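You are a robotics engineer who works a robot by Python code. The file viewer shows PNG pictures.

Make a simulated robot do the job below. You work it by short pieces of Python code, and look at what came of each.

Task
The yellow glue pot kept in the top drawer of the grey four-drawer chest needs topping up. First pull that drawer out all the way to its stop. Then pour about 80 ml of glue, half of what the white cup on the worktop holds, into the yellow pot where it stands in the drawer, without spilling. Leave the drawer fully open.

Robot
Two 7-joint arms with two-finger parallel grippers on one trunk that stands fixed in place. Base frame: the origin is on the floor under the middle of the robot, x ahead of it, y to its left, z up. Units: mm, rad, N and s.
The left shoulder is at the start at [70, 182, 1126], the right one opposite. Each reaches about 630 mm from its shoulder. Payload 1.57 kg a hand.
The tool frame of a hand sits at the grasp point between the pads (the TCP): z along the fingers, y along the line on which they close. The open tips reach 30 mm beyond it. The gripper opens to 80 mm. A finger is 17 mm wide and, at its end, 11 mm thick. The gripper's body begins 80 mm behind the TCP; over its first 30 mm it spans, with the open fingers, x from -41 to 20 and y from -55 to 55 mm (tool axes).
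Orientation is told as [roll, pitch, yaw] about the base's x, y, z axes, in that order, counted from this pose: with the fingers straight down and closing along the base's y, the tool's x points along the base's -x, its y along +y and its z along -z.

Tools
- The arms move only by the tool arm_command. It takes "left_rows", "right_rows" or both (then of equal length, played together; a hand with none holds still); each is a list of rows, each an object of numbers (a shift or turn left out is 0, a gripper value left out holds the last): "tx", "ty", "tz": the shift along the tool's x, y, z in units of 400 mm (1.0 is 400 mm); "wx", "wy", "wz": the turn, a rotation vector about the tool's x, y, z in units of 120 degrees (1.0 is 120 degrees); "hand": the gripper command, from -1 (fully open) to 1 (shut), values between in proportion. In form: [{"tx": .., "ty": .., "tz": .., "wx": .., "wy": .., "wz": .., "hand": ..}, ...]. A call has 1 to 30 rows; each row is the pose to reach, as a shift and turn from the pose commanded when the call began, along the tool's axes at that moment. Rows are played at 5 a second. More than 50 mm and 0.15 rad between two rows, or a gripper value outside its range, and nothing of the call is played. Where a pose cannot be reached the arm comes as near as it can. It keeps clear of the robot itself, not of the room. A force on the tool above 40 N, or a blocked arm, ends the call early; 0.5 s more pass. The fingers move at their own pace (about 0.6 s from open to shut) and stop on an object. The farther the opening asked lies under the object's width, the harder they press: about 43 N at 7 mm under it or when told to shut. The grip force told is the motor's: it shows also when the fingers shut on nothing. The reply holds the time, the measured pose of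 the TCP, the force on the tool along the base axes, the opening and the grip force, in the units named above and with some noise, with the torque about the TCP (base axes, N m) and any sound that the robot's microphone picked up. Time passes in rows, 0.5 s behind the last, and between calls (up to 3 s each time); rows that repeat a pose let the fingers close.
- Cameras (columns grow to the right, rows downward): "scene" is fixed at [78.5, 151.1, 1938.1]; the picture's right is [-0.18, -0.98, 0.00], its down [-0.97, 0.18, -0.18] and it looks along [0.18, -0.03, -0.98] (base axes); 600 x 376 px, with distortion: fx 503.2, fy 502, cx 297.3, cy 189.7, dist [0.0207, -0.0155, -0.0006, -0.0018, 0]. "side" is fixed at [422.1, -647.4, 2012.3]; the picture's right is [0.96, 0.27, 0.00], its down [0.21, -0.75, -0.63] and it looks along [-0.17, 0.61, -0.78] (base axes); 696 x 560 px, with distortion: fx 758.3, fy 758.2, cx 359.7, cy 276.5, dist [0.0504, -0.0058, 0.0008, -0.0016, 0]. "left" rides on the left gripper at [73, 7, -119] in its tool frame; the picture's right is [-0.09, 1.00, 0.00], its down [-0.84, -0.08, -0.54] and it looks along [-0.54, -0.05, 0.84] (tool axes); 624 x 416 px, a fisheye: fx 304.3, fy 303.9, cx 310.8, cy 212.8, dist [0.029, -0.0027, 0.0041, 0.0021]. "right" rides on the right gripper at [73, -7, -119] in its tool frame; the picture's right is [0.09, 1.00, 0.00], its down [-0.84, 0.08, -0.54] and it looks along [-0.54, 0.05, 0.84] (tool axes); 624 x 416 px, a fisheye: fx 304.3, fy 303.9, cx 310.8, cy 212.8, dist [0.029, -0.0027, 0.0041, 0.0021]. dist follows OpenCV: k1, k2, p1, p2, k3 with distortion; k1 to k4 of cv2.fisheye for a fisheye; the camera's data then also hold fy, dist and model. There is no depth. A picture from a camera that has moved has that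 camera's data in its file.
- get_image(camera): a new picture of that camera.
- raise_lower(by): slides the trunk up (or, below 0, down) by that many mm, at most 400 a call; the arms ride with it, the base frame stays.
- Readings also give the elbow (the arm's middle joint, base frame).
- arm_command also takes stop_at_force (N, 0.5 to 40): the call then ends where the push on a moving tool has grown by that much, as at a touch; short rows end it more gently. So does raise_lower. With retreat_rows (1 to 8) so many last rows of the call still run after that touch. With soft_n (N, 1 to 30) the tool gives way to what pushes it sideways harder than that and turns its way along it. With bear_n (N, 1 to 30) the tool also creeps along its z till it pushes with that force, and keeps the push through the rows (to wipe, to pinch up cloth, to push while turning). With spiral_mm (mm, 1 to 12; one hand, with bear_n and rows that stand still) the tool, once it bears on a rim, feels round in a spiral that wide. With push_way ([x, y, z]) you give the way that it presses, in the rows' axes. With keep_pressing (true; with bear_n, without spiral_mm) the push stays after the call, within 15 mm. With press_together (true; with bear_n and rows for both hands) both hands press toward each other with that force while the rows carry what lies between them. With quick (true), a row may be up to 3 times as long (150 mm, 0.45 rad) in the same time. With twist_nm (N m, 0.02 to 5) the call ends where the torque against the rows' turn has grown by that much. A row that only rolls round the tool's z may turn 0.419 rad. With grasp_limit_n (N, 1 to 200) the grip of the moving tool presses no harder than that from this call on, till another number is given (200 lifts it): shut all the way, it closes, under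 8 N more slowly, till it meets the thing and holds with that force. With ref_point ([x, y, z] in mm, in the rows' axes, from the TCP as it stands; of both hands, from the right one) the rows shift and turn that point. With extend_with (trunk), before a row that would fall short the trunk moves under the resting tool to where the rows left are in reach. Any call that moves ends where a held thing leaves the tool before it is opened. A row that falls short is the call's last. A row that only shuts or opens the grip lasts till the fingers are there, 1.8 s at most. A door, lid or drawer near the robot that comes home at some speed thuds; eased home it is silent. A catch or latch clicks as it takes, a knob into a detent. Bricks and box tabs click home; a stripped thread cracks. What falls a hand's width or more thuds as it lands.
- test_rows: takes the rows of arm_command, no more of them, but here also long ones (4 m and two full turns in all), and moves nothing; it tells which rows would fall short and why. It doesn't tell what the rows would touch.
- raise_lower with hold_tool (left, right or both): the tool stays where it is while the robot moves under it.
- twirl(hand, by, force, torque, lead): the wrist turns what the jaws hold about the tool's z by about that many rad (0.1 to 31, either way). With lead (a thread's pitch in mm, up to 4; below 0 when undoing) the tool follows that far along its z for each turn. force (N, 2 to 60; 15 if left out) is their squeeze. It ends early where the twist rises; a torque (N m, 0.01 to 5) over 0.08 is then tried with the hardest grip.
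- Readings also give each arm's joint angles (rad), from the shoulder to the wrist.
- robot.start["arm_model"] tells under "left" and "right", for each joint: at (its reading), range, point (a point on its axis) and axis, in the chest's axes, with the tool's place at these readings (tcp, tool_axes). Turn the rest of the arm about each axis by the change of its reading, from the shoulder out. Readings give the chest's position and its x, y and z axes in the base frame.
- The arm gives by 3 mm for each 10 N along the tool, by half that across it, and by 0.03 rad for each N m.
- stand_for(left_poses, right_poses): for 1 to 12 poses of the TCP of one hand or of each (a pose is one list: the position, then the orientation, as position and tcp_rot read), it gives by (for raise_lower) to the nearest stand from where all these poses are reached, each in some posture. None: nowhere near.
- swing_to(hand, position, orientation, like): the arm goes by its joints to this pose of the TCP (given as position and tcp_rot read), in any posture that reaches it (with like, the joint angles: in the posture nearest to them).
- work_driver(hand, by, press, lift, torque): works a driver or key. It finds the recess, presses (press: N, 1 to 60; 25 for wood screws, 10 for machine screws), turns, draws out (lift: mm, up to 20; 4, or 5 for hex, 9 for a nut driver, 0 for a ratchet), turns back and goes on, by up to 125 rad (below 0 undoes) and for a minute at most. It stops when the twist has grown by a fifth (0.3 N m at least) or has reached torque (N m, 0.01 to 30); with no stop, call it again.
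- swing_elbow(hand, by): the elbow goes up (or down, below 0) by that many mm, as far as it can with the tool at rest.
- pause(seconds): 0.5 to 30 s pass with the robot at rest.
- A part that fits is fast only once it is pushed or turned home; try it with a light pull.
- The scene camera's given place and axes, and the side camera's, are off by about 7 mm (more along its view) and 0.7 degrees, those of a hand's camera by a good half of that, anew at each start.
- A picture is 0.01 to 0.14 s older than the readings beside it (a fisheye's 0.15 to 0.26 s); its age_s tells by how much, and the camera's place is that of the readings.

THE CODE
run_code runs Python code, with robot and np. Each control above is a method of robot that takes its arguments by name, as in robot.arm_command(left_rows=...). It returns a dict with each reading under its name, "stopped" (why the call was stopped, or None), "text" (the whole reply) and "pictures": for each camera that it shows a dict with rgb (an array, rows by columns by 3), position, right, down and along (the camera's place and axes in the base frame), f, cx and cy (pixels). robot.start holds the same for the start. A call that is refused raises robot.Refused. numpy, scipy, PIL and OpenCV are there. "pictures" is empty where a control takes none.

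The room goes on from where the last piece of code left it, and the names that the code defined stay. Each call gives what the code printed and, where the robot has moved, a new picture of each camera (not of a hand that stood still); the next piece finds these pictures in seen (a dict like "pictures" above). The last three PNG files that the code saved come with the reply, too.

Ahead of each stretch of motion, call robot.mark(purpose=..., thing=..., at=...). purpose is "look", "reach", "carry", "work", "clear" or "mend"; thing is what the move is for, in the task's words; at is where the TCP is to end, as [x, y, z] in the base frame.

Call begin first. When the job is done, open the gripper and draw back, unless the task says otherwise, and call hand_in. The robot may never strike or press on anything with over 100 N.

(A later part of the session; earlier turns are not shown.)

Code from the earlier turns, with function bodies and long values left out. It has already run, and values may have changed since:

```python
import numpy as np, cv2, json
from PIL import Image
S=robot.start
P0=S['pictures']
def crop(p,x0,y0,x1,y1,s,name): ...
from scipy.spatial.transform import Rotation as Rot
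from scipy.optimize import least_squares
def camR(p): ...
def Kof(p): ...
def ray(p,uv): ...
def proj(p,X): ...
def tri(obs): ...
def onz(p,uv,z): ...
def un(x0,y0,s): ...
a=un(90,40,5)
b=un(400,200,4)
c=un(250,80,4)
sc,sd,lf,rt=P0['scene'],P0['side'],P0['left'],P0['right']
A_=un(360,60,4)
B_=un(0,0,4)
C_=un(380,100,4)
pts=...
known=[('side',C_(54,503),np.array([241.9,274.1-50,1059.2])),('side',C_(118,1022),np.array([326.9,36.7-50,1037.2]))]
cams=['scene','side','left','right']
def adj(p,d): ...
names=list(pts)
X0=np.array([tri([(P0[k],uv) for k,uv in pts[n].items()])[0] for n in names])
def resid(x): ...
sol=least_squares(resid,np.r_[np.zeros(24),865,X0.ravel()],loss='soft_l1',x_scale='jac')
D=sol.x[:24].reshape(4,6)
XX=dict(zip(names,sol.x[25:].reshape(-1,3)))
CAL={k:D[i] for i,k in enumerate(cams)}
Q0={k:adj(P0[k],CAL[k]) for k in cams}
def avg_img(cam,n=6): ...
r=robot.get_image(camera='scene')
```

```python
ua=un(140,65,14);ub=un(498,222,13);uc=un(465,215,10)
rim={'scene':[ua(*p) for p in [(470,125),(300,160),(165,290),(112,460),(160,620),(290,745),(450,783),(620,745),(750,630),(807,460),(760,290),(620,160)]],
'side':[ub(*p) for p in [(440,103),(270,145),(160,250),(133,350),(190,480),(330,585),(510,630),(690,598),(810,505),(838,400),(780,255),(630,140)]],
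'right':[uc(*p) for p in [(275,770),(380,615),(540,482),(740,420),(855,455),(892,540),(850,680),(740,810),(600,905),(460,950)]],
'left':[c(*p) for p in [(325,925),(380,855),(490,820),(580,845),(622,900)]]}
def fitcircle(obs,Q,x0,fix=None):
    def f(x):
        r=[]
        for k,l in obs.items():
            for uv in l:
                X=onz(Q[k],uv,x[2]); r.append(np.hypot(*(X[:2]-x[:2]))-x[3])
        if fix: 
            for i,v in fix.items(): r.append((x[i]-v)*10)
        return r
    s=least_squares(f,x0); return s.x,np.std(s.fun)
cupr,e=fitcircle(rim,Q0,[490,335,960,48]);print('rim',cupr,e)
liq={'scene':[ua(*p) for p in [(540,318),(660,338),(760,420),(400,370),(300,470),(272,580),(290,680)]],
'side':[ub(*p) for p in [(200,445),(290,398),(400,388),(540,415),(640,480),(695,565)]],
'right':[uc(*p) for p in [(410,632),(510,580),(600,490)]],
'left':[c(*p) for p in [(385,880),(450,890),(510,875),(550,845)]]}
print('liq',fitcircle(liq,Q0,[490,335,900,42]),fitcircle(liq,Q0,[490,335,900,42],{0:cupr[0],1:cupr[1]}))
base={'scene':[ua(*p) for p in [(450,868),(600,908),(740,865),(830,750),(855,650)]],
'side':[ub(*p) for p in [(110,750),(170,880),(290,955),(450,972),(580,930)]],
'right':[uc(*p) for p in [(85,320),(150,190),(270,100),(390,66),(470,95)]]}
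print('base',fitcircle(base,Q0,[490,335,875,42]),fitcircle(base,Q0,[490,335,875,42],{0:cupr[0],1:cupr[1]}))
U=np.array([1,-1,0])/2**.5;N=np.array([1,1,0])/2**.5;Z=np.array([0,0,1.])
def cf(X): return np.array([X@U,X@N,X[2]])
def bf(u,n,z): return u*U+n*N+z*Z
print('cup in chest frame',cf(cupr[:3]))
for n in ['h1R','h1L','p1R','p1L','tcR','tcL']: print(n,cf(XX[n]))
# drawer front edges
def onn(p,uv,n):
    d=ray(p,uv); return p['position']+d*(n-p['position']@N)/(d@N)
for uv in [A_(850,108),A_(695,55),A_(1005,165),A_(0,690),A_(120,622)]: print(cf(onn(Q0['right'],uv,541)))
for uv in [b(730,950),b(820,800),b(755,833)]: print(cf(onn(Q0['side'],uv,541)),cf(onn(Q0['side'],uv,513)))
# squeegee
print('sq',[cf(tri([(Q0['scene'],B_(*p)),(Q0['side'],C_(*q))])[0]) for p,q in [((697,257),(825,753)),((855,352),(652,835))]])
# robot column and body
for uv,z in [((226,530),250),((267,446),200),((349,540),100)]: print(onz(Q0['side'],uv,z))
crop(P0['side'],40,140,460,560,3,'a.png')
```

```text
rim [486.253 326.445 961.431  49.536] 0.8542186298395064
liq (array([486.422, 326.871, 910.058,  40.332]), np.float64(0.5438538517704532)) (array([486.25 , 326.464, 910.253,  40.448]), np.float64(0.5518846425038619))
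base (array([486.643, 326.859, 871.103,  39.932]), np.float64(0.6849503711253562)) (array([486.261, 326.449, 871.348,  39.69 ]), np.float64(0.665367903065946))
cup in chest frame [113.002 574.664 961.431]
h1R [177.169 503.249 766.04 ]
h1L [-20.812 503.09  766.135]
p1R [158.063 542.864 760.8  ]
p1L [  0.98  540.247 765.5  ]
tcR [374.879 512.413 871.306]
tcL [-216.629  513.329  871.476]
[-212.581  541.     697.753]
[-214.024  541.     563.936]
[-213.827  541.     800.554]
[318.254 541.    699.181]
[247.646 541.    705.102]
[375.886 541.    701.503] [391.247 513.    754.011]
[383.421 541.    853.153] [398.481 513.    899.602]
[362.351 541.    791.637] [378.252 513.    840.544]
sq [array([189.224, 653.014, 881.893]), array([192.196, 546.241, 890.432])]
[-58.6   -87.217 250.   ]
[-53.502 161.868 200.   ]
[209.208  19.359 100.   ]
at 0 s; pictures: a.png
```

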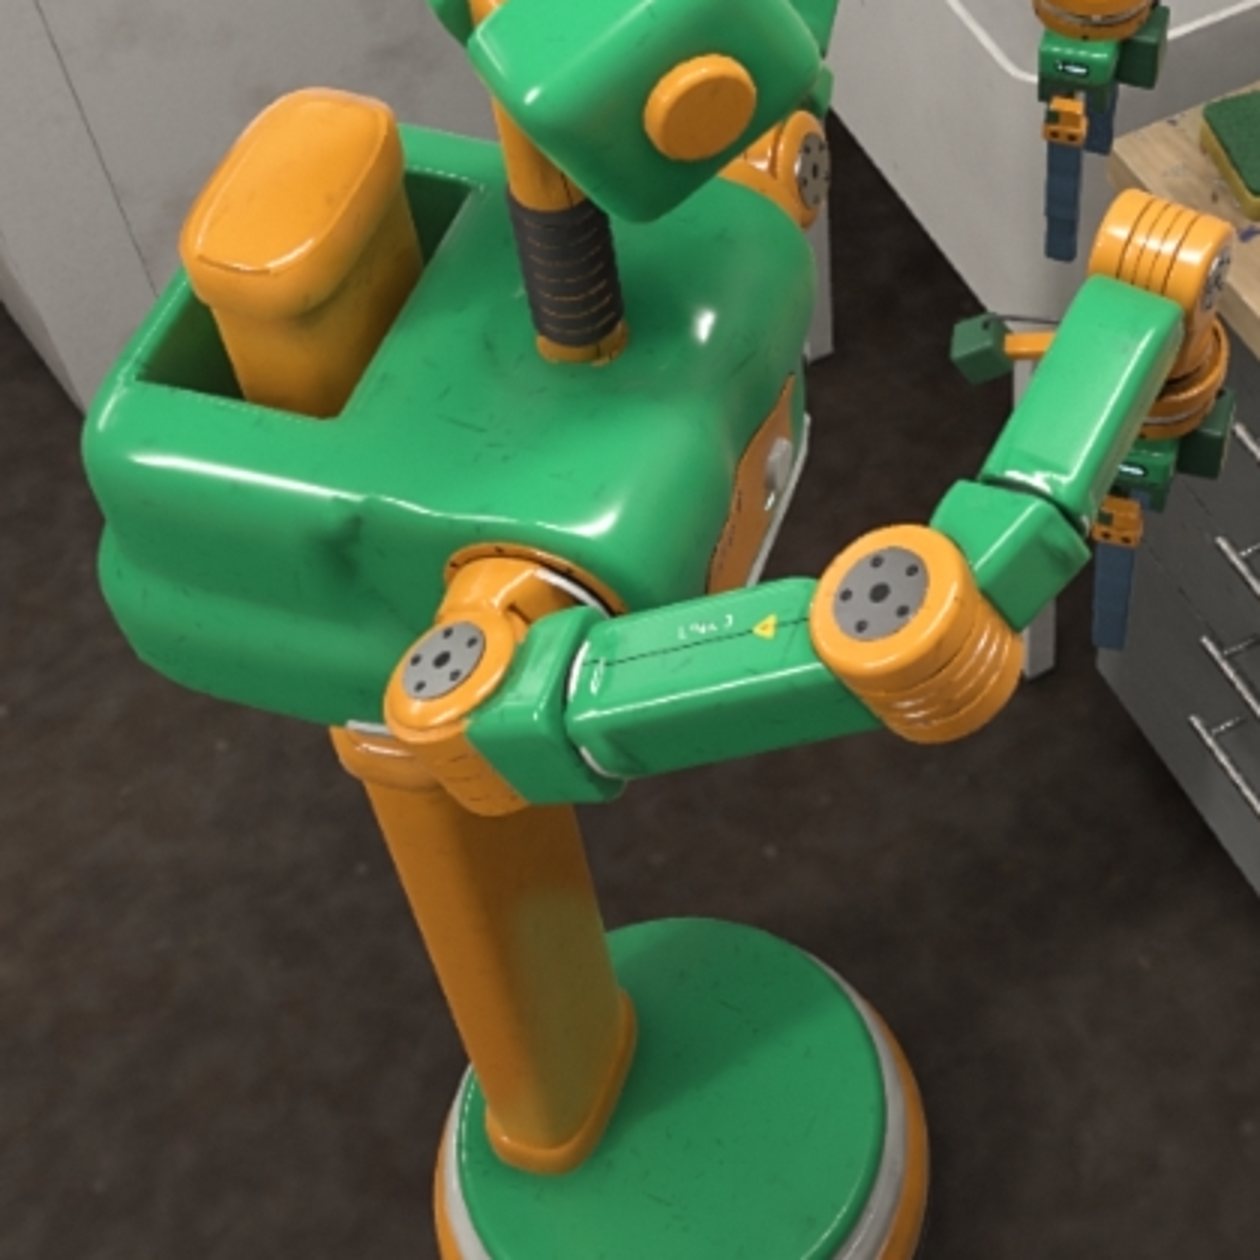

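```python
R0=np.diag([-1.,1,-1])
def rpy2R(r): return Rot.from_euler('xyz',r).as_matrix()@R0
def R2rpy(R): return Rot.from_matrix(R@R0).as_euler('xyz')
def pose(r,h='left'): return np.array(r[h+'_position'],float),rpy2R(r[h+'_tcp_rot'])
def mkrows(cur,poses,hands=None):
    p0,Ra=cur;rows=[]
    for i,(p,R) in enumerate(poses):
        t=Ra.T@(np.array(p)-p0)/400; w=Rot.from_matrix(Ra.T@R).as_rotvec()/np.radians(120)
        d=dict(tx=t[0],ty=t[1],tz=t[2],wx=w[0],wy=w[1],wz=w[2])
        if hands is not None and hands[i] is not None: d['hand']=hands[i]
        rows.append({k:float(v) for k,v in d.items()})
    return rows
def hand_of(w): return 1-2*w/80
def Rzx(z,x):
    z=z/np.linalg.norm(z);x=x-z*(x@z);x/=np.linalg.norm(x);return np.array([x,np.cross(z,x),z]).T
AM=S['arm_model']
def fk(q,h='left',chest=None):
    m=AM[h];R=np.eye(3);t=np.zeros(3);P=[]
    for i in range(7):
        p=np.array(m['point'][i]);ax=np.array(m['axis'][i]);ax/=np.linalg.norm(ax)
        P.append(R@p+t)
        Ri=Rot.from_rotvec(ax*(q[i]-m['at'][i])).as_matrix()
        t=R@(p-Ri@p)+t;R=R@Ri
    ch=np.array(S['chest position']) if chest is None else np.array(chest)
    return R@np.array(m['tcp'])+t+ch,R@np.array(m['tool_axes']).T,np.array(P)+ch
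print(fk(S['left_joint angles']))
cur=pose(S)
H=(XX['h1R']+XX['h1L'])/2;print(H,cf(H))
def Rh(th,psi=0):
    R=Rzx(np.cos(th)*N-np.sin(th)*Z,-U); return R@Rot.from_rotvec([0,psi,0]).as_matrix()
for th in (20,30,40):
  for psi in (0,-20):
    R=Rh(np.radians(th),np.radians(psi));g=H-10*R[:,2]
    ps=[(g-70*R[:,2],R),(g,R)]+[(g-N*d,R) for d in (100,200,250,300,350,400,450)]
    print(th,psi,R[:,2],robot.test_rows(left_rows=mkrows(cur,ps))['text'])
```

```text
(array([ 241.381,  271.008, 1092.603]), array([[-1.   , -0.001,  0.005],
       [-0.001,  1.   ,  0.002],
       [-0.005,  0.002, -1.   ]]), array([[  71.2  ,  129.4  , 1127.   ],
       [  71.2  ,  181.6  , 1127.1  ],
       [  62.593,  235.413, 1163.579],
       [  62.371,  357.342, 1258.441],
       [ 123.554,  339.753, 1283.091],
       [ 240.441,  270.662, 1302.602],
       [ 240.73 ,  270.822, 1247.602]]))
[411.075 300.514 766.087] [ 78.178 503.169 766.087]
20 0 [ 0.664  0.664 -0.342] left hand would fall short: row 1, 2, 3, 4, 5, 6, 7, 8, 9 (row 1: joint 4 at its end (1 is at the shoulder); short by 199.0 mm and 0.89 rad; no clear posture reaches the last pose from here; with extend_with the robot looks for a place from which the rows are in reach)
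20 -20 [ 0.866  0.383 -0.321] left hand would fall short: row 1, 2, 3, 4, 5, 6, 7, 8, 9 (row 1: joint 4 at its end (1 is at the shoulder); short by 227.0 mm and 1.134 rad; no clear posture reaches the last pose from here; with extend_with the robot looks for a place from which the rows are in reach)
30 0 [ 0.612  0.612 -0.5  ] left hand would fall short: row 1, 2, 3, 4, 5, 6, 7, 8, 9 (row 1: joint 1, 2 at its end (1 is at the shoulder); short by 92.0 mm and 0.384 rad; no clear posture reaches the last pose from here; with extend_with the robot looks for a place from which the rows are in reach)
30 -20 [ 0.817  0.334 -0.47 ] left hand would fall short: row 1, 2, 3, 4, 5, 6, 7, 8, 9 (row 1: joint 4 at its end (1 is at the shoulder); short by 209.0 mm and 0.977 rad; no clear posture reaches the last pose from here; with extend_with the robot looks for a place from which the rows are in reach)
40 0 [ 0.542  0.542 -0.643] left hand would fall short: row 1, 2, 3, 4, 5, 6, 7, 8, 9 (row 1: joint 1, 2 at its end (1 is at the shoulder); short by 62.0 mm and 0.227 rad; no clear posture reaches the last pose from here; with extend_with the robot looks for a place from which the rows are in reach)
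40 -20 [ 0.751  0.267 -0.604] left hand would fall short: row 1, 2, 3, 4, 5, 6, 7, 8, 9 (row 1: joint 4 at its end (1 is at the shoulder); short by 186.0 mm and 0.82 rad; no clear posture reaches the last pose from here; it does with the tool turned by [-0.244, 0.454, -0.122] rad about the base axes; with extend_with the robot looks for a place from which the rows are in reach)
at 0 s; pictures: scene, side
```

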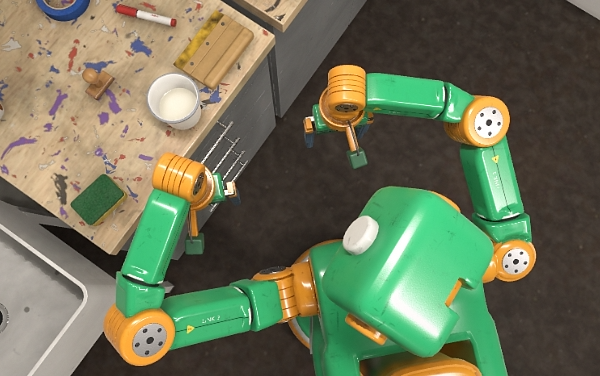

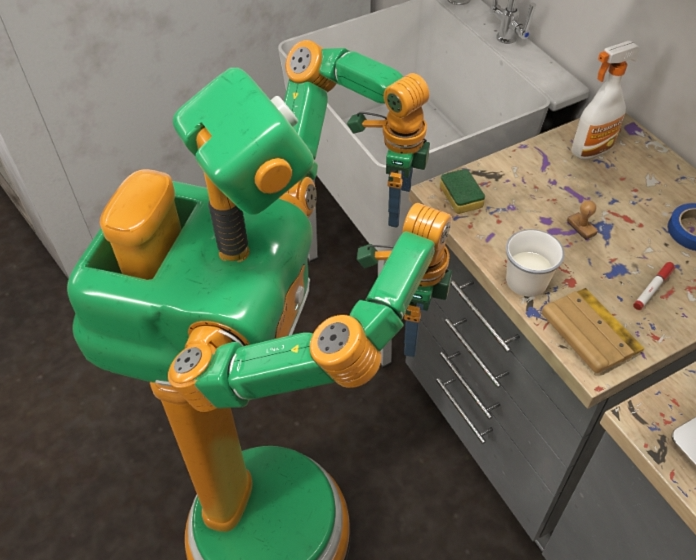

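```python
def fast_model(h):
    m=AM[h];P=np.array(m['point']);Ax=np.array(m['axis']);Ax/=np.linalg.norm(Ax,axis=1,keepdims=True)
    Ks=[np.array([[0,-a[2],a[1]],[a[2],0,-a[0]],[-a[1],a[0],0]]) for a in Ax]
    return P,Ax,Ks,[k@k for k in Ks],np.array(m['at']),np.array(m['tcp']),np.array(m['tool_axes']).T,np.array(m['range'])
FM={h:fast_model(h) for h in('left','right')}
CH0=np.array(S['chest position'])
def fkj(q,h='left',dz=0):
    P,Ax,K,K2,at,tcp,TA,rg=FM[h];R=np.eye(3);t=CH0+[0,0,dz];Ps=[];As=[]
    for i in range(7):
        Ps.append(R@P[i]+t);As.append(R@Ax[i]);d=q[i]-at[i]
        Ri=np.eye(3)+np.sin(d)*K[i]+(1-np.cos(d))*K2[i]
        t=R@(P[i]-Ri@P[i])+t;R=R@Ri
    p=R@tcp+t;Ps=np.array(Ps);As=np.array(As)
    J=np.vstack([np.cross(As,p-Ps).T/200,As.T])
    return p,R@TA,Ps,J
def ik(p,R,q0,h='left',dz=0,it=80,center=0.0):
    q=np.array(q0,float);rg=FM[h][7];mid=rg.mean(1);half=(rg[:,1]-rg[:,0])/2
    for i in range(it):
        pp,RR,Ps,J=fkj(q,h,dz)
        e=np.r_[(p-pp)/200,Rot.from_matrix(R@RR.T).as_rotvec()]
        if np.linalg.norm(e)<1e-3 and (center==0 or i>it//2): break
        Ji=J.T@np.linalg.inv(J@J.T+1e-3*np.eye(6));dq=Ji@e
        if center and i<it//2: dq+=(np.eye(7)-Ji@J)@(-center*((q-mid)/half)**5/half)
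        dq*=min(1,0.4/max(np.abs(dq).max(),1e-9));q=np.clip(q+dq,rg[:,0],rg[:,1])
    return q,np.linalg.norm(e),Ps
def margin(q,h='left'):
    rg=FM[h][7];return np.minimum(q-rg[:,0],rg[:,1]-q).min()
rng=np.random.default_rng(0)
def allik(p,R,h='left',dz=0,n=30):
    out=[];rg=FM[h][7]
    for i in range(n):
        q,e,Ps=ik(p,R,rng.uniform(rg[:,0],rg[:,1]),h,dz,center=1.0)
        if e<3e-3 and not any(np.abs(q-o[0]).max()<0.5 for o in out): out.append((q,Ps[3],margin(q,h)))
    return sorted(out,key=lambda o:-o[2])
for th in (30,45):
    R=Rh(np.radians(th));g=H-10*R[:,2]
    for d in (0,200,350):
        print('th',th,'d',d,'wrist',g-N*d-210*R[:,2])
        for o in allik(g-N*d,R)[:6]: print('   ',o[0],o[1].round(),round(o[2],2))
    for d in (0,100,200,250,300,350,400):
        print(d,robot.stand_for(left_poses=[list(g-N*d)+list(R2rpy(R))])['text'])
```

```text
th 30 d 0 wrist [276.353 165.792 876.087]
    [ 0.357  0.652 -1.089  1.603 -0.397 -1.479  0.321] [146. 299. 957.] 0.53
    [-0.081 -0.039 -0.032  1.603 -0.968 -0.907 -0.393] [ 76. 173. 908.] 0.36
    [-0.082 -0.081  0.012  1.604  2.154  0.87   2.715] [ 76. 165. 908.] 0.29
    [ 0.286  0.618 -0.978  1.604  2.688  1.451 -2.886] [137. 293. 950.] 0.12
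    [ 1.217  0.52  -2.394  1.604 -2.844  1.52  -2.043] [ 251.  277. 1044.] 0.02
th 30 d 200 wrist [134.932  24.371 876.087]
    [-0.402  0.018 -0.801  1.756 -1.321 -1.523  0.099] [  0. 170. 920.] 0.42
    [ 1.048 -0.161 -2.542  1.757 -2.301  2.007 -1.475] [ 247.  134. 1005.] 0.0
    [ 1.047 -0.161 -2.542  1.757  0.84  -2.007  1.667] [ 247.  134. 1005.] 0.0
th 30 d 350 wrist [ 28.866 -81.695 876.087]
    [-0.543 -0.289 -1.107  1.257 -1.57  -1.785  0.456] [-25. 100. 947.] 0.11
    [-0.568 -0.301 -1.075  1.258  1.534  1.757 -2.685] [-29.  98. 950.] 0.1
0 by: 0.0
100 by: 0.0
200 by: 0.0
250 by: 0.0
300 by: 0.0
350 by: None
400 by: None
th 45 d 0 wrist [301.075 190.514 921.651]
    [ 0.583  0.815 -1.216  1.719  0.077 -1.435  0.281] [169. 326. 994.] 0.57
    [ 0.024  0.12  -0.075  1.718 -0.49  -1.234 -0.636] [ 99. 206. 911.] 0.52
    [ 0.027 -0.073  0.107  1.719  2.561  1.128  2.312] [100. 168. 910.] 0.3
    [ 1.266  0.752 -2.173  1.719 -2.744  1.311 -2.346] [ 232.  317. 1064.] 0.12
th 45 d 200 wrist [159.654  49.093 921.651]
    [-0.408  0.033 -0.704  2.03  -1.011 -1.554 -0.186] [  0. 175. 919.] 0.43
    [-0.517 -0.113 -0.581  2.031  2.034  1.385  2.86 ] [-19. 145. 930.] 0.14
    [ 1.244  0.003 -2.465  2.031 -2.327  1.805 -1.512] [ 273.  168. 1041.] 0.1
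    [ 1.149  0.11  -2.36   2.031  0.697 -1.91   1.514] [ 265.  190. 1023.] 0.1
th 45 d 350 wrist [ 53.588 -56.973 921.651]
    [-0.603 -0.189 -1.104  1.67  -1.378 -1.712  0.197] [-40. 121. 947.] 0.21
    [-0.584 -0.18  -1.12   1.671  1.782  1.734 -2.941] [-37. 123. 945.] 0.06
0 by: 0.0
100 by: 0.0
200 by: 0.0
250 by: 0.0
300 by: 0.0
350 by: None
400 by: None
at 0 s; pictures: scene, side
```

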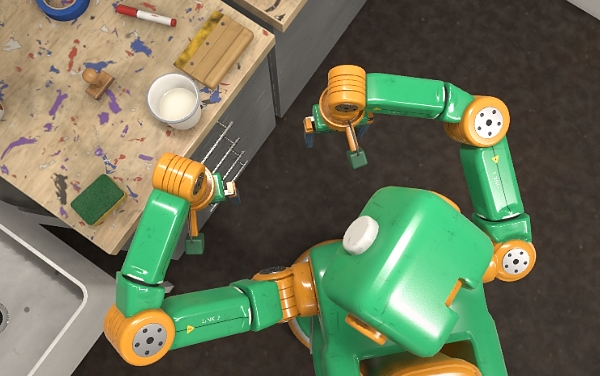

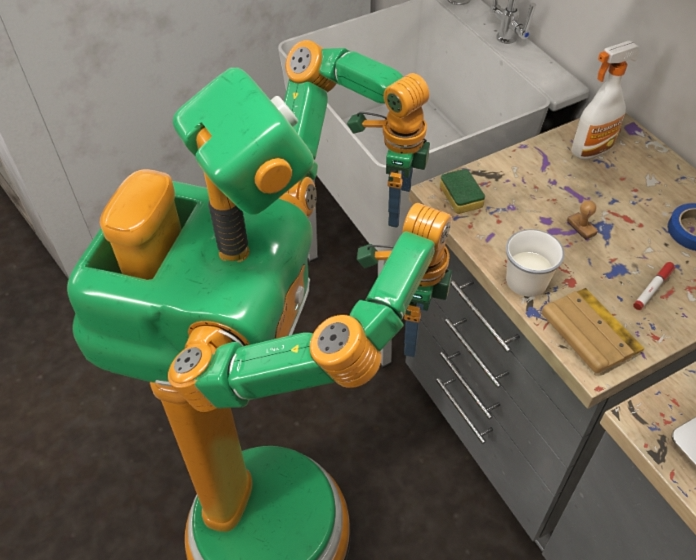

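```python
print('back corner',cf(onz(Q0['side'],C_(985,62),871.5)))
def sf(ps): return robot.stand_for(left_poses=[[float(v) for v in list(p)+list(R2rpy(R))] for p,R in ps])['text'].replace('by: ','')
for du in (0,-40):
 for th in (35,45,55):
  for psi in (-30,-15,0,15):
    R=Rh(np.radians(th),np.radians(psi));g=H+du*U-10*R[:,2]
    print(du,th,psi,[sf([(g,R),(g-N*d,R)]) for d in (300,340,380,420)])
```

```text
back corner [-172.289 1079.195  871.5  ]
0 35 -30 ['0.0', '0.0', 'None', 'None']
0 35 -15 ['0.0', '0.0', '0.0', 'None']
0 35 0 ['0.0', 'None', 'None', 'None']
0 35 15 ['None', 'None', 'None', 'None']
0 45 -30 ['0.0', '0.0', 'None', 'None']
0 45 -15 ['0.0', '0.0', '0.0', 'None']
0 45 0 ['0.0', '0.0', 'None', 'None']
0 45 15 ['None', 'None', 'None', 'None']
0 55 -30 ['0.0', '0.0', '0.0', 'None']
0 55 -15 ['0.0', '0.0', '0.0', '0.0']
0 55 0 ['0.0', '0.0', '100.0', 'None']
0 55 15 ['0.0', '0.0', 'None', 'None']
-40 35 -30 ['0.0', 'None', 'None', 'None']
-40 35 -15 ['0.0', '0.0', 'None', 'None']
-40 35 0 ['0.0', '0.0', 'None', 'None']
-40 35 15 ['None', 'None', 'None', 'None']
-40 45 -30 ['0.0', 'None', 'None', 'None']
-40 45 -15 ['0.0', '0.0', 'None', 'None']
-40 45 0 ['0.0', '0.0', 'None', 'None']
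-40 45 15 ['0.0', 'None', 'None', 'None']
-40 55 -30 ['0.0', '0.0', 'None', 'None']
-40 55 -15 ['0.0', '0.0', '0.0', 'None']
-40 55 0 ['0.0', '0.0', '0.0', 'None']
-40 55 15 ['0.0', '0.0', 'None', 'None']
at 0 s; pictures: scene, side
```

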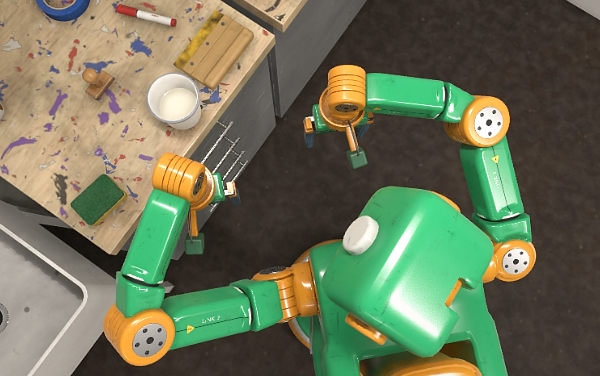

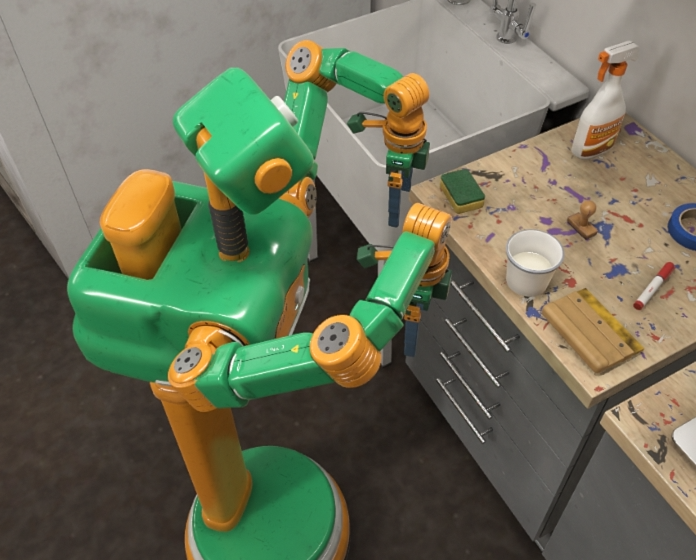

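```python
RH=Rh(np.radians(50),np.radians(-14));G=H-12*RH[:,2];PRE=G-65*RH[:,2]
sols=allik(PRE,RH)
for o in sols: print(o)
q0=np.array(S['left_joint angles'])
q1=ik(PRE,RH,[0.58,0.8,-1.2,1.8,0,-1.43,0.28],center=1.0)[0];print(q1)
HB=np.array([[x,y,z] for x in(-41,20) for y in(-55,55) for z in(-80,-110)]+[[x,y,30] for x in(-9,9) for y in(-51,51)]+[[90,7,-119]])
for s in np.linspace(0,1,11):
    p,R,Ps,J=fkj(q0+(q1-q0)*s)
    B=np.array([cf(p+R@h) for h in HB])
    print(round(s,1),'tcp',p.round(),cf(p).round(),'z',R[:,2].round(2),'elb',Ps[3].round(),'wr',Ps[5].round(),'max n',B[:,1].max().round(),'min z',B[:,2].min().round())
# cartesian alternatives
for mid,fr in [((330,290,980),0.2),((340,300,900),0.3),((380,260,950),0.3),((300,330,950),0.1),((330,250,850),0.2)]:
    Rm=cur[1]@Rot.from_rotvec(Rot.from_matrix(cur[1].T@RH).as_rotvec()*fr).as_matrix()
    print(mid,robot.test_rows(left_rows=mkrows(cur,[(np.array(mid),Rm),(PRE,RH),(G,RH),(G-200*N,RH),(G-300*N,RH)]))['text'])
```

```text
(array([-0.21 ,  0.681, -0.194,  2.235,  0.022, -1.354, -0.329]), array([ 56.977, 316.042, 954.074]), np.float64(0.27843258385643166))
(array([ 0.631,  1.226, -1.338,  2.235,  0.142, -1.289,  0.438]), array([ 131.108,  379.987, 1054.51 ]), np.float64(0.27825460392808443))
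[ 0.404  1.196 -1.076  2.235  0.131 -1.302  0.345]
0.0 tcp [ 241.  271. 1093.] [ -21.  362. 1093.] z [ 0.  0. -1.] elb [  62.  357. 1258.] wr [ 240.  271. 1303.] max n 430.0 min z 1062.0
0.1 tcp [ 258.  308. 1062.] [ -35.  401. 1062.] z [ 0.04  0.07 -1.  ] elb [  66.  371. 1239.] wr [ 250.  294. 1272.] max n 462.0 min z 1029.0
0.2 tcp [ 271.  341. 1030.] [ -49.  433. 1030.] z [ 0.06  0.15 -0.99] elb [  70.  382. 1218.] wr [ 259.  310. 1237.] max n 488.0 min z 992.0
0.3 tcp [281. 367. 996.] [-61. 458. 996.] z [ 0.08  0.22 -0.97] elb [  74.  390. 1195.] wr [ 265.  320. 1201.] max n 507.0 min z 955.0
0.4 tcp [290. 385. 963.] [-67. 477. 963.] z [ 0.1   0.29 -0.95] elb [  80.  396. 1173.] wr [ 269.  323. 1163.] max n 527.0 min z 919.0
0.5 tcp [300. 394. 931.] [-67. 491. 931.] z [ 0.14  0.35 -0.92] elb [  86.  400. 1150.] wr [ 270.  320. 1125.] max n 543.0 min z 884.0
0.6 tcp [311. 393. 901.] [-58. 498. 901.] z [ 0.2  0.4 -0.9] elb [  92.  400. 1127.] wr [ 269.  310. 1089.] max n 554.0 min z 851.0
0.7 tcp [324. 381. 874.] [-40. 499. 874.] z [ 0.28  0.42 -0.86] elb [  99.  398. 1104.] wr [ 265.  294. 1056.] max n 557.0 min z 822.0
0.8 tcp [339. 359. 851.] [-14. 493. 851.] z [ 0.38  0.41 -0.83] elb [ 105.  394. 1082.] wr [ 259.  273. 1026.] max n 553.0 min z 798.0
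0.9 tcp [353. 325. 834.] [ 20. 479. 834.] z [ 0.5   0.36 -0.79] elb [ 113.  387. 1061.] wr [ 249.  249. 1000.] max n 538.0 min z 779.0
1.0 tcp [364. 280. 823.] [ 60. 455. 823.] z [ 0.61  0.27 -0.74] elb [ 120.  378. 1041.] wr [235. 223. 979.] max n 514.0 min z 767.0
(330, 290, 980) left hand would fall short: row 2, 3, 4, 5 (row 2: joint 1, 2 at its end (1 is at the shoulder); short by 8.0 mm and 0.035 rad; another posture of the arm reaches the last pose; with extend_with the robot looks for a place from which the rows are in reach)
(340, 300, 900) left hand would fall short: row 2, 3, 4, 5 (row 2: joint 1, 2 at its end (1 is at the shoulder); short by 7.0 mm and 0.052 rad; another posture of the arm reaches the last pose; with extend_with the robot looks for a place from which the rows are in reach)
(380, 260, 950) left hand would fall short: row 2, 3, 4, 5 (row 2: joint 1, 2 at its end (1 is at the shoulder); short by 8.0 mm and 0.052 rad; another posture of the arm reaches the last pose; with extend_with the robot looks for a place from which the rows are in reach)
(300, 330, 950) left hand would fall short: row 2, 3, 4, 5 (row 2: joint 1, 2 at its end (1 is at the shoulder); short by 8.0 mm and 0.052 rad; another posture of the arm reaches the last pose; with extend_with the robot looks for a place from which the rows are in reach)
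(330, 250, 850) left hand would fall short: row 2, 3, 4, 5 (row 2: joint 1, 2 at its end (1 is at the shoulder); short by 6.0 mm and 0.105 rad; another posture of the arm reaches the last pose; with extend_with the robot looks for a place from which the rows are in reach)
at 0 s; pictures: scene, side
```

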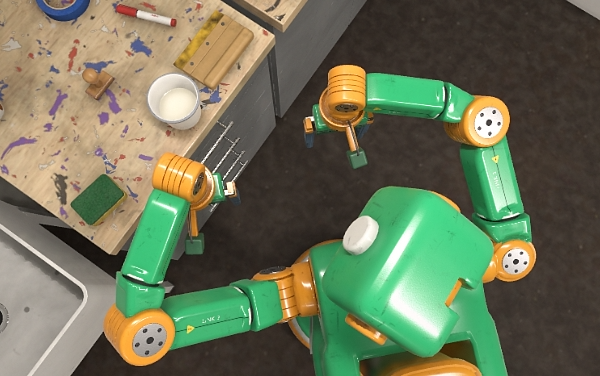

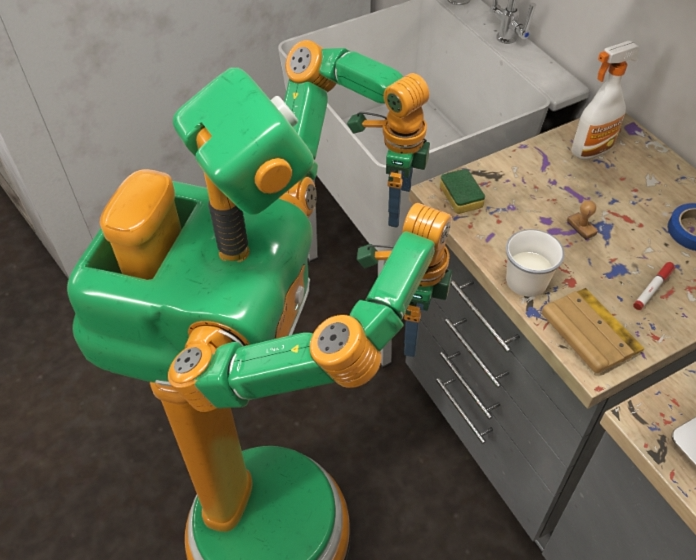

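```python
def interp(a,b,s):
    return a[0]+(b[0]-a[0])*s, a[1]@Rot.from_rotvec(Rot.from_matrix(a[1].T@b[1]).as_rotvec()*s).as_matrix()
q=q0.copy()
for s in np.linspace(0,1,21):
    p,R=interp(cur,(PRE,RH),s);q,e,Ps=ik(p,R,q)
    if round(s*20)%2==0: print(round(s,2),q,Ps[3].round(),Ps[5].round(),round(e,3))
def swing_check(qa,qb,verbose=False,dz=0):
    out=[]
    pa=fkj(qa,dz=dz)[0];pb=fkj(qb,dz=dz)[0];d=(pb-pa)/np.linalg.norm(pb-pa)
    for s in np.linspace(0,1,11):
        p,R,Ps,J=fkj(qa+(qb-qa)*s,dz=dz);B=np.array([cf(p+R@h) for h in HB])
        out.append([B[:,1].max(),-B[:,2].min(),np.linalg.norm(np.cross(p-pa,d))])
        if verbose: print(round(s,1),'tcp',p.round(),cf(p).round(),'z',R[:,2].round(2),'elb',Ps[3].round(),'wr',Ps[5].round(),'max n',B[:,1].max().round(),'min z',B[:,2].min().round())
    return np.max(out,0)
for mid,fr in [((320,280,960),0.3),((330,280,930),0.45),((330,270,900),0.6),((320,260,870),0.8)]:
    Rm=interp(cur,(PRE,RH),fr)[1];mid=np.array(mid,float)
    for q1g in (0.3,0.7,1.1):
        qm,e,Ps=ik(mid,Rm,[q1g,1.6,-0.5-q1g,2.35,0.9,-1.3,0.5])
        print(mid,fr,qm,round(e,3),Ps[3].round(),swing_check(q0,qm).round())
```

```text
0.0 [ 0.231  2.162  0.257  2.033  2.327 -1.711  0.526] [  63.  360. 1256.] [ 242.  274. 1299.] 0.0
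0.1 [ 0.199  2.126  0.239  2.151  2.202 -1.601  0.522] [  69.  364. 1249.] [ 243.  264. 1272.] 0.0
0.2 [ 0.146  2.098  0.216  2.26   2.058 -1.488  0.53 ] [  76.  368. 1243.] [ 244.  254. 1244.] 0.0
0.3 [ 0.067  2.084  0.19   2.354  1.889 -1.373  0.556] [  86.  370. 1240.] [ 243.  245. 1214.] 0.0
0.4 [-0.05   2.086  0.168  2.431  1.685 -1.258  0.609] [  98.  370. 1237.] [ 243.  237. 1183.] 0.0
0.5 [-0.21   2.103  0.159  2.483  1.44  -1.157  0.698] [ 116.  368. 1234.] [ 241.  231. 1152.] 0.0
0.6 [-0.413  2.126  0.171  2.505  1.158 -1.097  0.819] [ 139.  365. 1227.] [ 240.  226. 1119.] 0.0
0.7 [-0.648  2.15   0.208  2.491  0.868 -1.088  0.942] [ 163.  362. 1213.] [ 238.  223. 1085.] 0.0
0.8 [-0.889  2.184  0.255  2.441  0.6   -1.11   1.043] [ 186.  357. 1193.] [ 237.  222. 1051.] 0.0
0.9 [-1.117  2.232  0.3    2.354  0.372 -1.141  1.121] [ 206.  350. 1170.] [ 236.  221. 1015.] 0.0
1.0 [-1.152  2.566  0.11   2.242  0.168 -1.116  1.52 ] [ 249.  298. 1182.] [245. 224. 994.] 0.181
[320. 280. 960.] 0.3 [ 0.845  1.177 -0.528  2.221  1.326 -2.007  0.549] 0.001 [ 155.  379. 1079.] [ 480. -920.   53.]
[320. 280. 960.] 0.3 [ 1.081  1.277 -0.825  2.221  1.394 -1.875  0.58 ] 0.0 [ 148.  386. 1104.] [ 479. -920.   53.]
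[320. 280. 960.] 0.3 [ 1.448  1.335 -1.245  2.221  1.448 -1.757  0.598] 0.0 [ 143.  389. 1126.] [ 478. -920.   52.]
[330. 280. 930.] 0.45 [ 0.654  1.172 -0.517  2.308  1.094 -1.898  0.444] 0.0 [ 145.  379. 1064.] [ 489. -886.   60.]
[330. 280. 930.] 0.45 [ 0.985  1.298 -0.918  2.309  1.176 -1.739  0.52 ] 0.0 [ 142.  387. 1097.] [ 489. -886.   61.]
[330. 280. 930.] 0.45 [ 1.356  1.343 -1.333  2.309  1.219 -1.638  0.56 ] 0.0 [ 141.  389. 1118.] [ 489. -886.   61.]
[330. 270. 900.] 0.6 [ 0.532  1.183 -0.636  2.418  0.841 -1.779  0.432] 0.0 [ 135.  379. 1055.] [ 492. -852.   73.]
[330. 270. 900.] 0.6 [ 0.874  1.286 -1.032  2.418  0.903 -1.655  0.537] 0.0 [ 140.  386. 1085.] [ 489. -851.   77.]
[330. 270. 900.] 0.6 [ 1.249  1.321 -1.445  2.418  0.937 -1.566  0.605] 0.0 [ 144.  388. 1106.] [ 485. -851.   77.]
[320. 260. 870.] 0.8 [ 0.365  1.208 -0.818  2.513  0.443 -1.662  0.428] 0.032 [ 119.  380. 1046.] [ 503. -815.   96.]
[320. 260. 870.] 0.8 [ 0.721  1.28  -1.212  2.513  0.481 -1.599  0.555] 0.033 [ 132.  385. 1071.] [ 501. -815.  103.]
[320. 260. 870.] 0.8 [ 1.099  1.296 -1.62   2.513  0.505 -1.545  0.654] 0.033 [ 143.  386. 1090.] [ 495. -815.  105.]
at 0 s; pictures: none, as the robot has not moved
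```

```python
def show(r,h='left'):
    print('t',r.get('time_s'),'stopped',r['stopped'])
    for k in r:
        if k.startswith(h) or k not in('pictures','text','stopped','time_s','chest axes') and not k.startswith(('left','right')): print('  ',k,r[k])
def L(v): return [float(x) for x in v]
mid=np.array([330,280,935.]);Rm=interp(cur,(PRE,RH),0.45)[1]
qm=ik(mid,Rm,[0.8,1.25,-0.7,2.31,1.13,-1.8,0.48])[0];print(qm,swing_check(q0,qm))
robot.mark(purpose='reach',thing='handle of the top drawer',at=L(G))
r=robot.swing_to(hand='left',position=L(mid),orientation=L(R2rpy(Rm)),like=L(qm));show(r)
cur=pose(r)
print(robot.test_rows(left_rows=mkrows(cur,[(PRE,RH),(G,RH)]+[(G-d*N,RH) for d in (100,200,250,300,350,400)]))['text'])
```

```text
[ 0.817  1.243 -0.693  2.308  1.158 -1.83   0.485] [ 488.861 -890.653   59.811]
t 2.6 stopped None
   left_position [330.6, 280.3, 935.8]
   left_tcp_rot [0.295, -0.166, -0.405]
   left_ft_force [-0.2, 0.7, 0.1]
   left_moment [-0.04, -0.01, -0.02]
   left_grip_width 80.3
   left_finger_force 0.1
   left_joint angles [0.813, 1.23, -0.672, 2.318, 1.157, -1.854, 0.492]
   left_elbow [146.0, 382.1, 1079.9]
   trunk travel left (down, up) [-764.0, 176.0]
   chest position [3.7, 1.6, 1126.9]
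every row is in reach
at 3 s; pictures: scene, left, side
```

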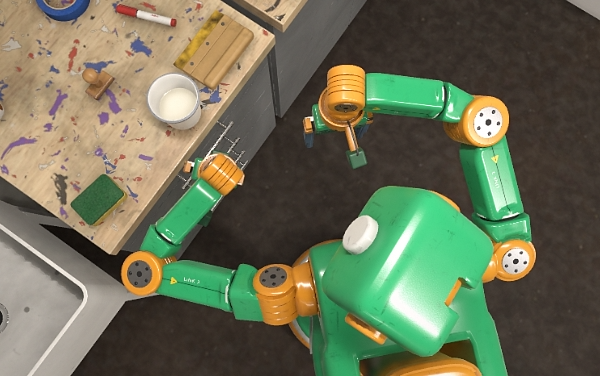

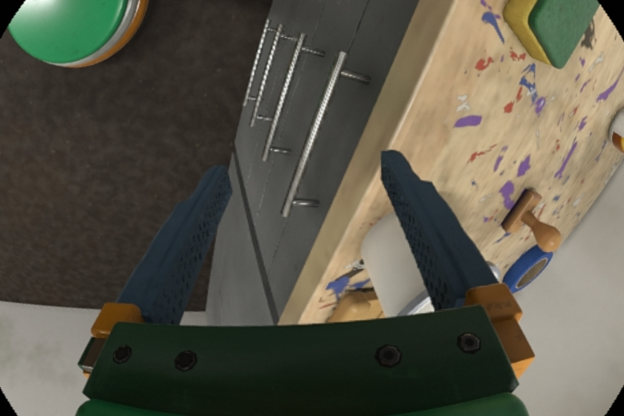

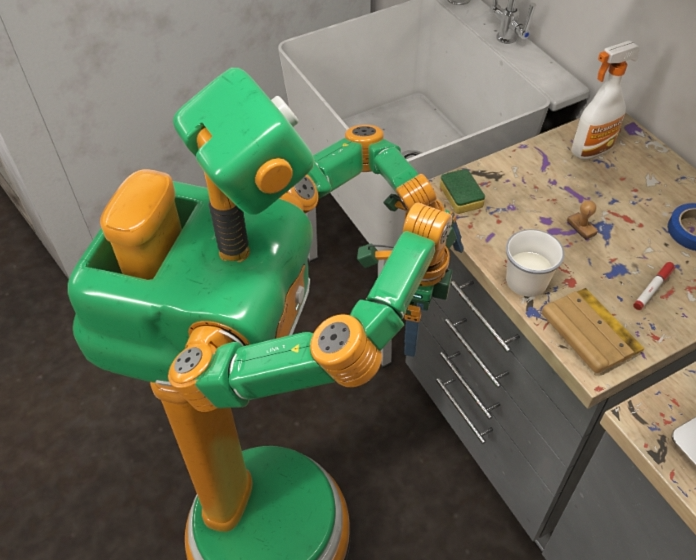

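```python
P1=dict(seen)
def overlay(p,Xs,box,s,name,lines=()):
    x0,y0,x1,y1=box
    im=np.array(Image.fromarray(np.asarray(p['rgb'],dtype=np.uint8)).crop(box).resize(((x1-x0)*s,(y1-y0)*s),Image.BICUBIC))
    f=lambda X:((proj(p,np.array(X))-[x0,y0]+.5)*s-.5)
    for X in Xs: cv2.circle(im,tuple(int(round(v)) for v in f(X)),4,(255,0,0),1)
    for i,l in enumerate(lines):
        for v in f(l): 
            if np.all(np.abs(v)<1e4): cv2.circle(im,tuple(int(round(w)) for w in v),1,[(255,0,0),(0,0,255),(0,200,0),(255,0,255)][i%4],-1)
    Image.fromarray(im).save(name)
def circ(c,r,R=np.eye(3),n=72):
    t=np.linspace(0,2*np.pi,n,endpoint=False);return np.array(c)+np.c_[r*np.cos(t),r*np.sin(t),0*t]@R.T
l1=adj(P1['left'],CAL['left'])
overlay(l1,list(XX.values()),(230,0,560,320),3,'a.png',[circ(cupr[:3],cupr[3])])
```

```text
at 3 s; pictures: a.png
```

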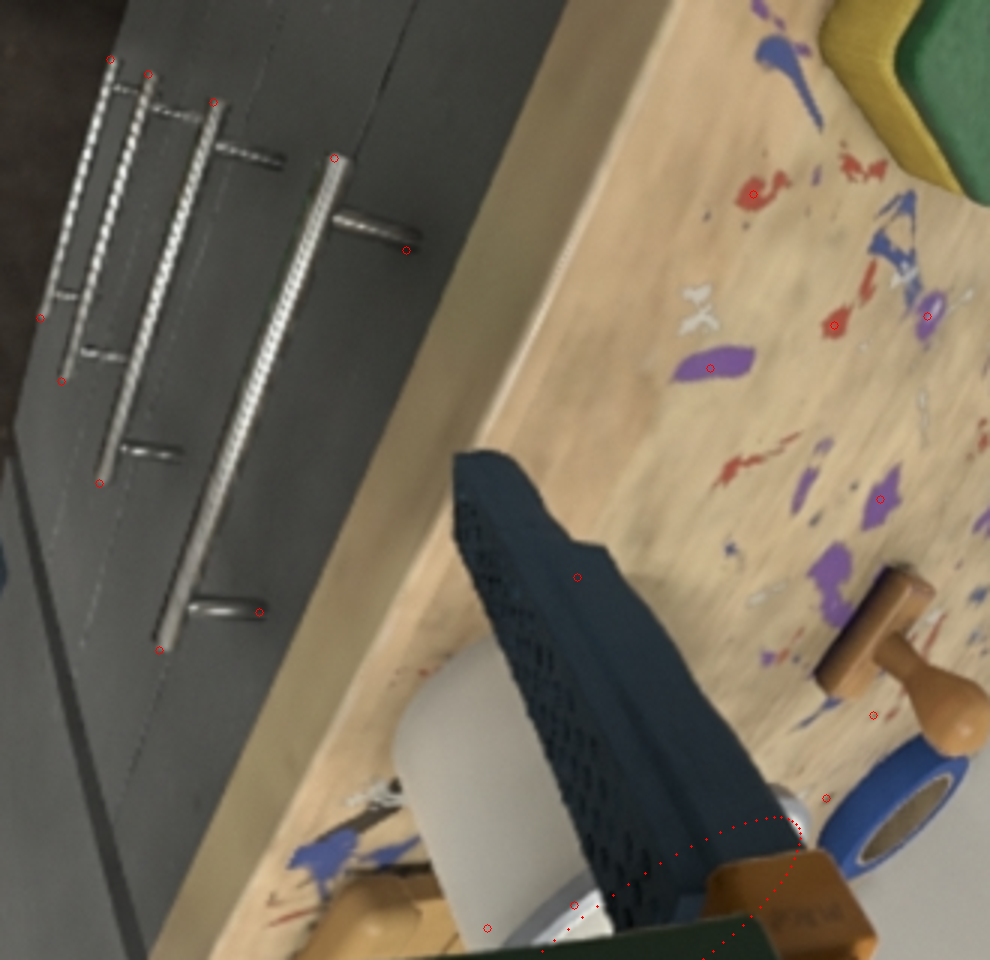

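```python
def ease(n): 
    t=np.arange(1,n+1)/n; return t*t*(3-2*t)
def bez(P,s):
    P=[np.array(p,float) for p in P]
    while len(P)>1: P=[a+(b-a)*s for a,b in zip(P[:-1],P[1:])]
    return P[0]
def steps(cur,ps):
    al=[cur]+list(ps)
    return max(np.linalg.norm(b[0]-a[0]) for a,b in zip(al[:-1],al[1:])),max(Rot.from_matrix(a[1].T@b[1]).magnitude() for a,b in zip(al[:-1],al[1:]))
CMD=(mid,Rm)
NEAR=G-35*RH[:,2]
ps=[(bez([CMD[0],G-115*RH[:,2],NEAR],s),interp(CMD,(G,RH),min(1,s*1.1))[1]) for s in ease(10)]
print(steps(CMD,ps))
rows=mkrows(CMD,ps,[hand_of(32)]*10)
t=robot.test_rows(left_rows=rows)['text'];print(t)
if t.startswith('every'):
    r=robot.arm_command(left_rows=rows);show(r);CMD=ps[-1];print(CMD[0],R2rpy(CMD[1]))
    l2=adj(r['pictures']['left'],CAL['left'])
    overlay(l2,list(XX.values())+[H],(180,0,480,330),3,'a.png')
```

```text
(np.float64(21.455802876437218), 0.10088485615630294)
every row is in reach
t 4.9 stopped None
   left_position [382.0, 287.5, 801.3]
   left_tcp_rot [0.712, -0.188, -0.945]
   left_ft_force [-0.7, -0.1, 0.4]
   left_moment [0.04, 0.03, 0.02]
   left_grip_width 32.5
   left_finger_force 0.1
   left_joint angles [0.405, 1.127, -1.073, 2.079, 0.112, -1.211, 0.311]
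   left_elbow [126.3, 371.8, 1025.6]
   left joints allow a turn about the tool's z of [4.014, -4.189]
   trunk travel left (down, up) [-764.0, 176.0]
   chest position [2.3, 2.1, 1127.0]
[382.307 287.826 801.022] [ 0.713 -0.186 -0.944]
Traceback (most recent call last):
  File "code13", line 19, in <module>
    l2=adj(r['pictures']['left'],CAL['left'])
           ~~~~~~~~~~~~~^^^^^^^^
KeyError: 'left'
at 5 s; pictures: scene, left, side
```

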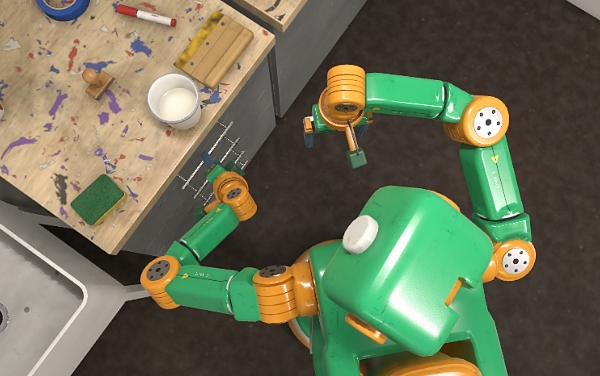

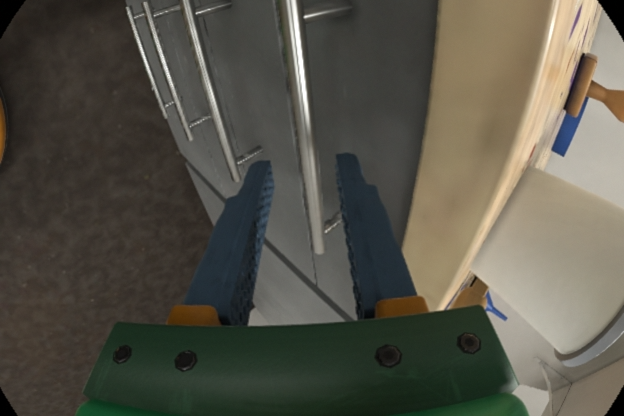

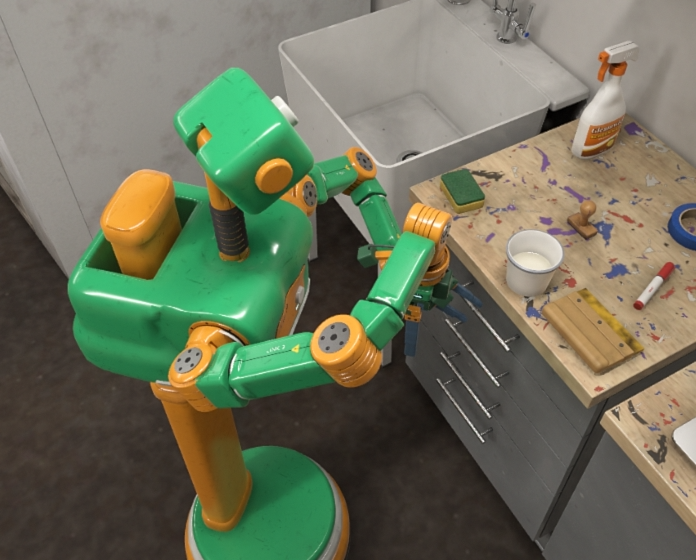

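```python
P2=dict(seen);l2=adj(P2['left'],CAL['left'])
pc,Rc=pose(r)
tips=[pc+Rc@np.array([x,y,30]) for x in(-8.5,8.5) for y in(-16.2,16.2)]
overlay(l2,list(XX.values())+[H]+tips,(180,0,480,330),3,'a.png',[[XX['h1L']+(XX['h1R']-XX['h1L'])*s for s in np.linspace(0,1,40)]])
u1=un(230,0,3)
for nm,obs in [('h1R',[(l1,u1(164,649)),(l2,(319.5,253)),(Q0['side'],b(433,601))]),('postL base',[(l1,u1(417,242)),(l2,(351,9))]),('postL bar',[(l1,u1(322,211)),(l2,(292,15))]),('postR base',[(l1,u1(263,610)),(Q0['side'],b(472,547))])]:
    X,e=tri(obs);print(nm,cf(X),e)
for uv in [(291,10),(299,80),(308,160),(316,220)]:
    d=ray(l2,uv);o=l2['position']
    nrm=np.cross(d,U);nrm/=np.linalg.norm(nrm);print((o-H)@nrm,nrm@RH[:,1])
```

```text
h1R [176.312 505.618 763.382] [1.707 1.539 1.374]
postL base [ -3.285 541.489 767.765] [0.023 0.023]
postL bar [ -3.761 508.715 760.204] [1.294 1.294]
postR base [157.38  543.767 759.788] [1.146 1.146]
-0.9996038712546851 -0.9988238547618223
-0.7750112262939522 -0.9987466826496388
-0.447129167734059 -0.9986296206281488
-1.0361426504209934 -0.9988361781285843
at 5 s; pictures: a.png
```

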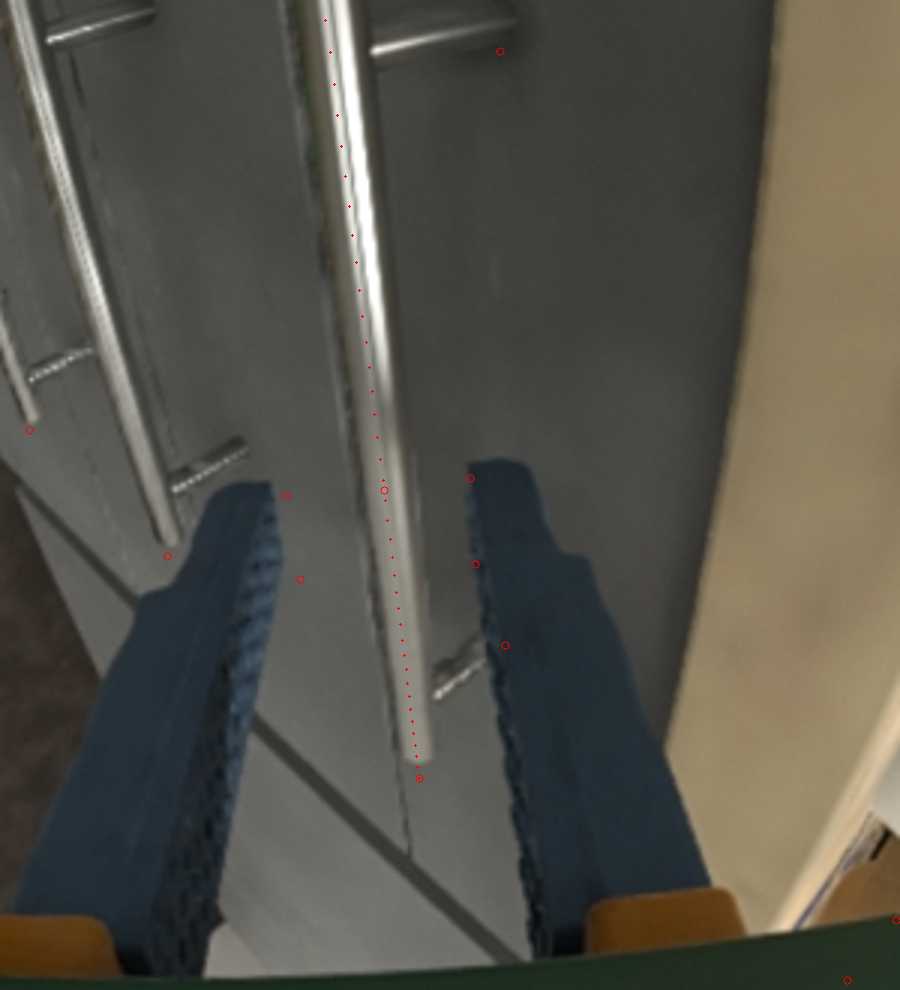

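```python
G=G+1.5*RH[:,1]+2*RH[:,2]
ps=[interp(CMD,(G,RH),s) for s in ease(5)]+[(G,RH)]*2
rows=mkrows(CMD,ps,[hand_of(26)]*6+[1])
r=robot.arm_command(left_rows=rows);show(r);CMD=ps[-1];print(CMD[0])
```

```text
t 6.8 stopped None
   left_position [406.1, 298.4, 774.2]
   left_tcp_rot [0.71, -0.188, -0.945]
   left_ft_force [-0.6, -0.1, 1.0]
   left_mean force [0.08, 0.54, 0.33]
   left_moment [0.05, -0.07, 0.0]
   left_grip_width 11.9
   left_finger_force 43.0
   left_joint angles [0.435, 1.033, -1.079, 1.85, 0.113, -1.073, 0.26]
   left_elbow [133.8, 358.3, 1013.0]
   left joints allow a turn about the tool's z of [4.014, -4.363]
   trunk travel left (down, up) [-764.0, 176.0]
   chest position [2.0, 2.0, 1127.0]
[405.767 298.627 774.484]
at 7 s; pictures: scene, left, side
```

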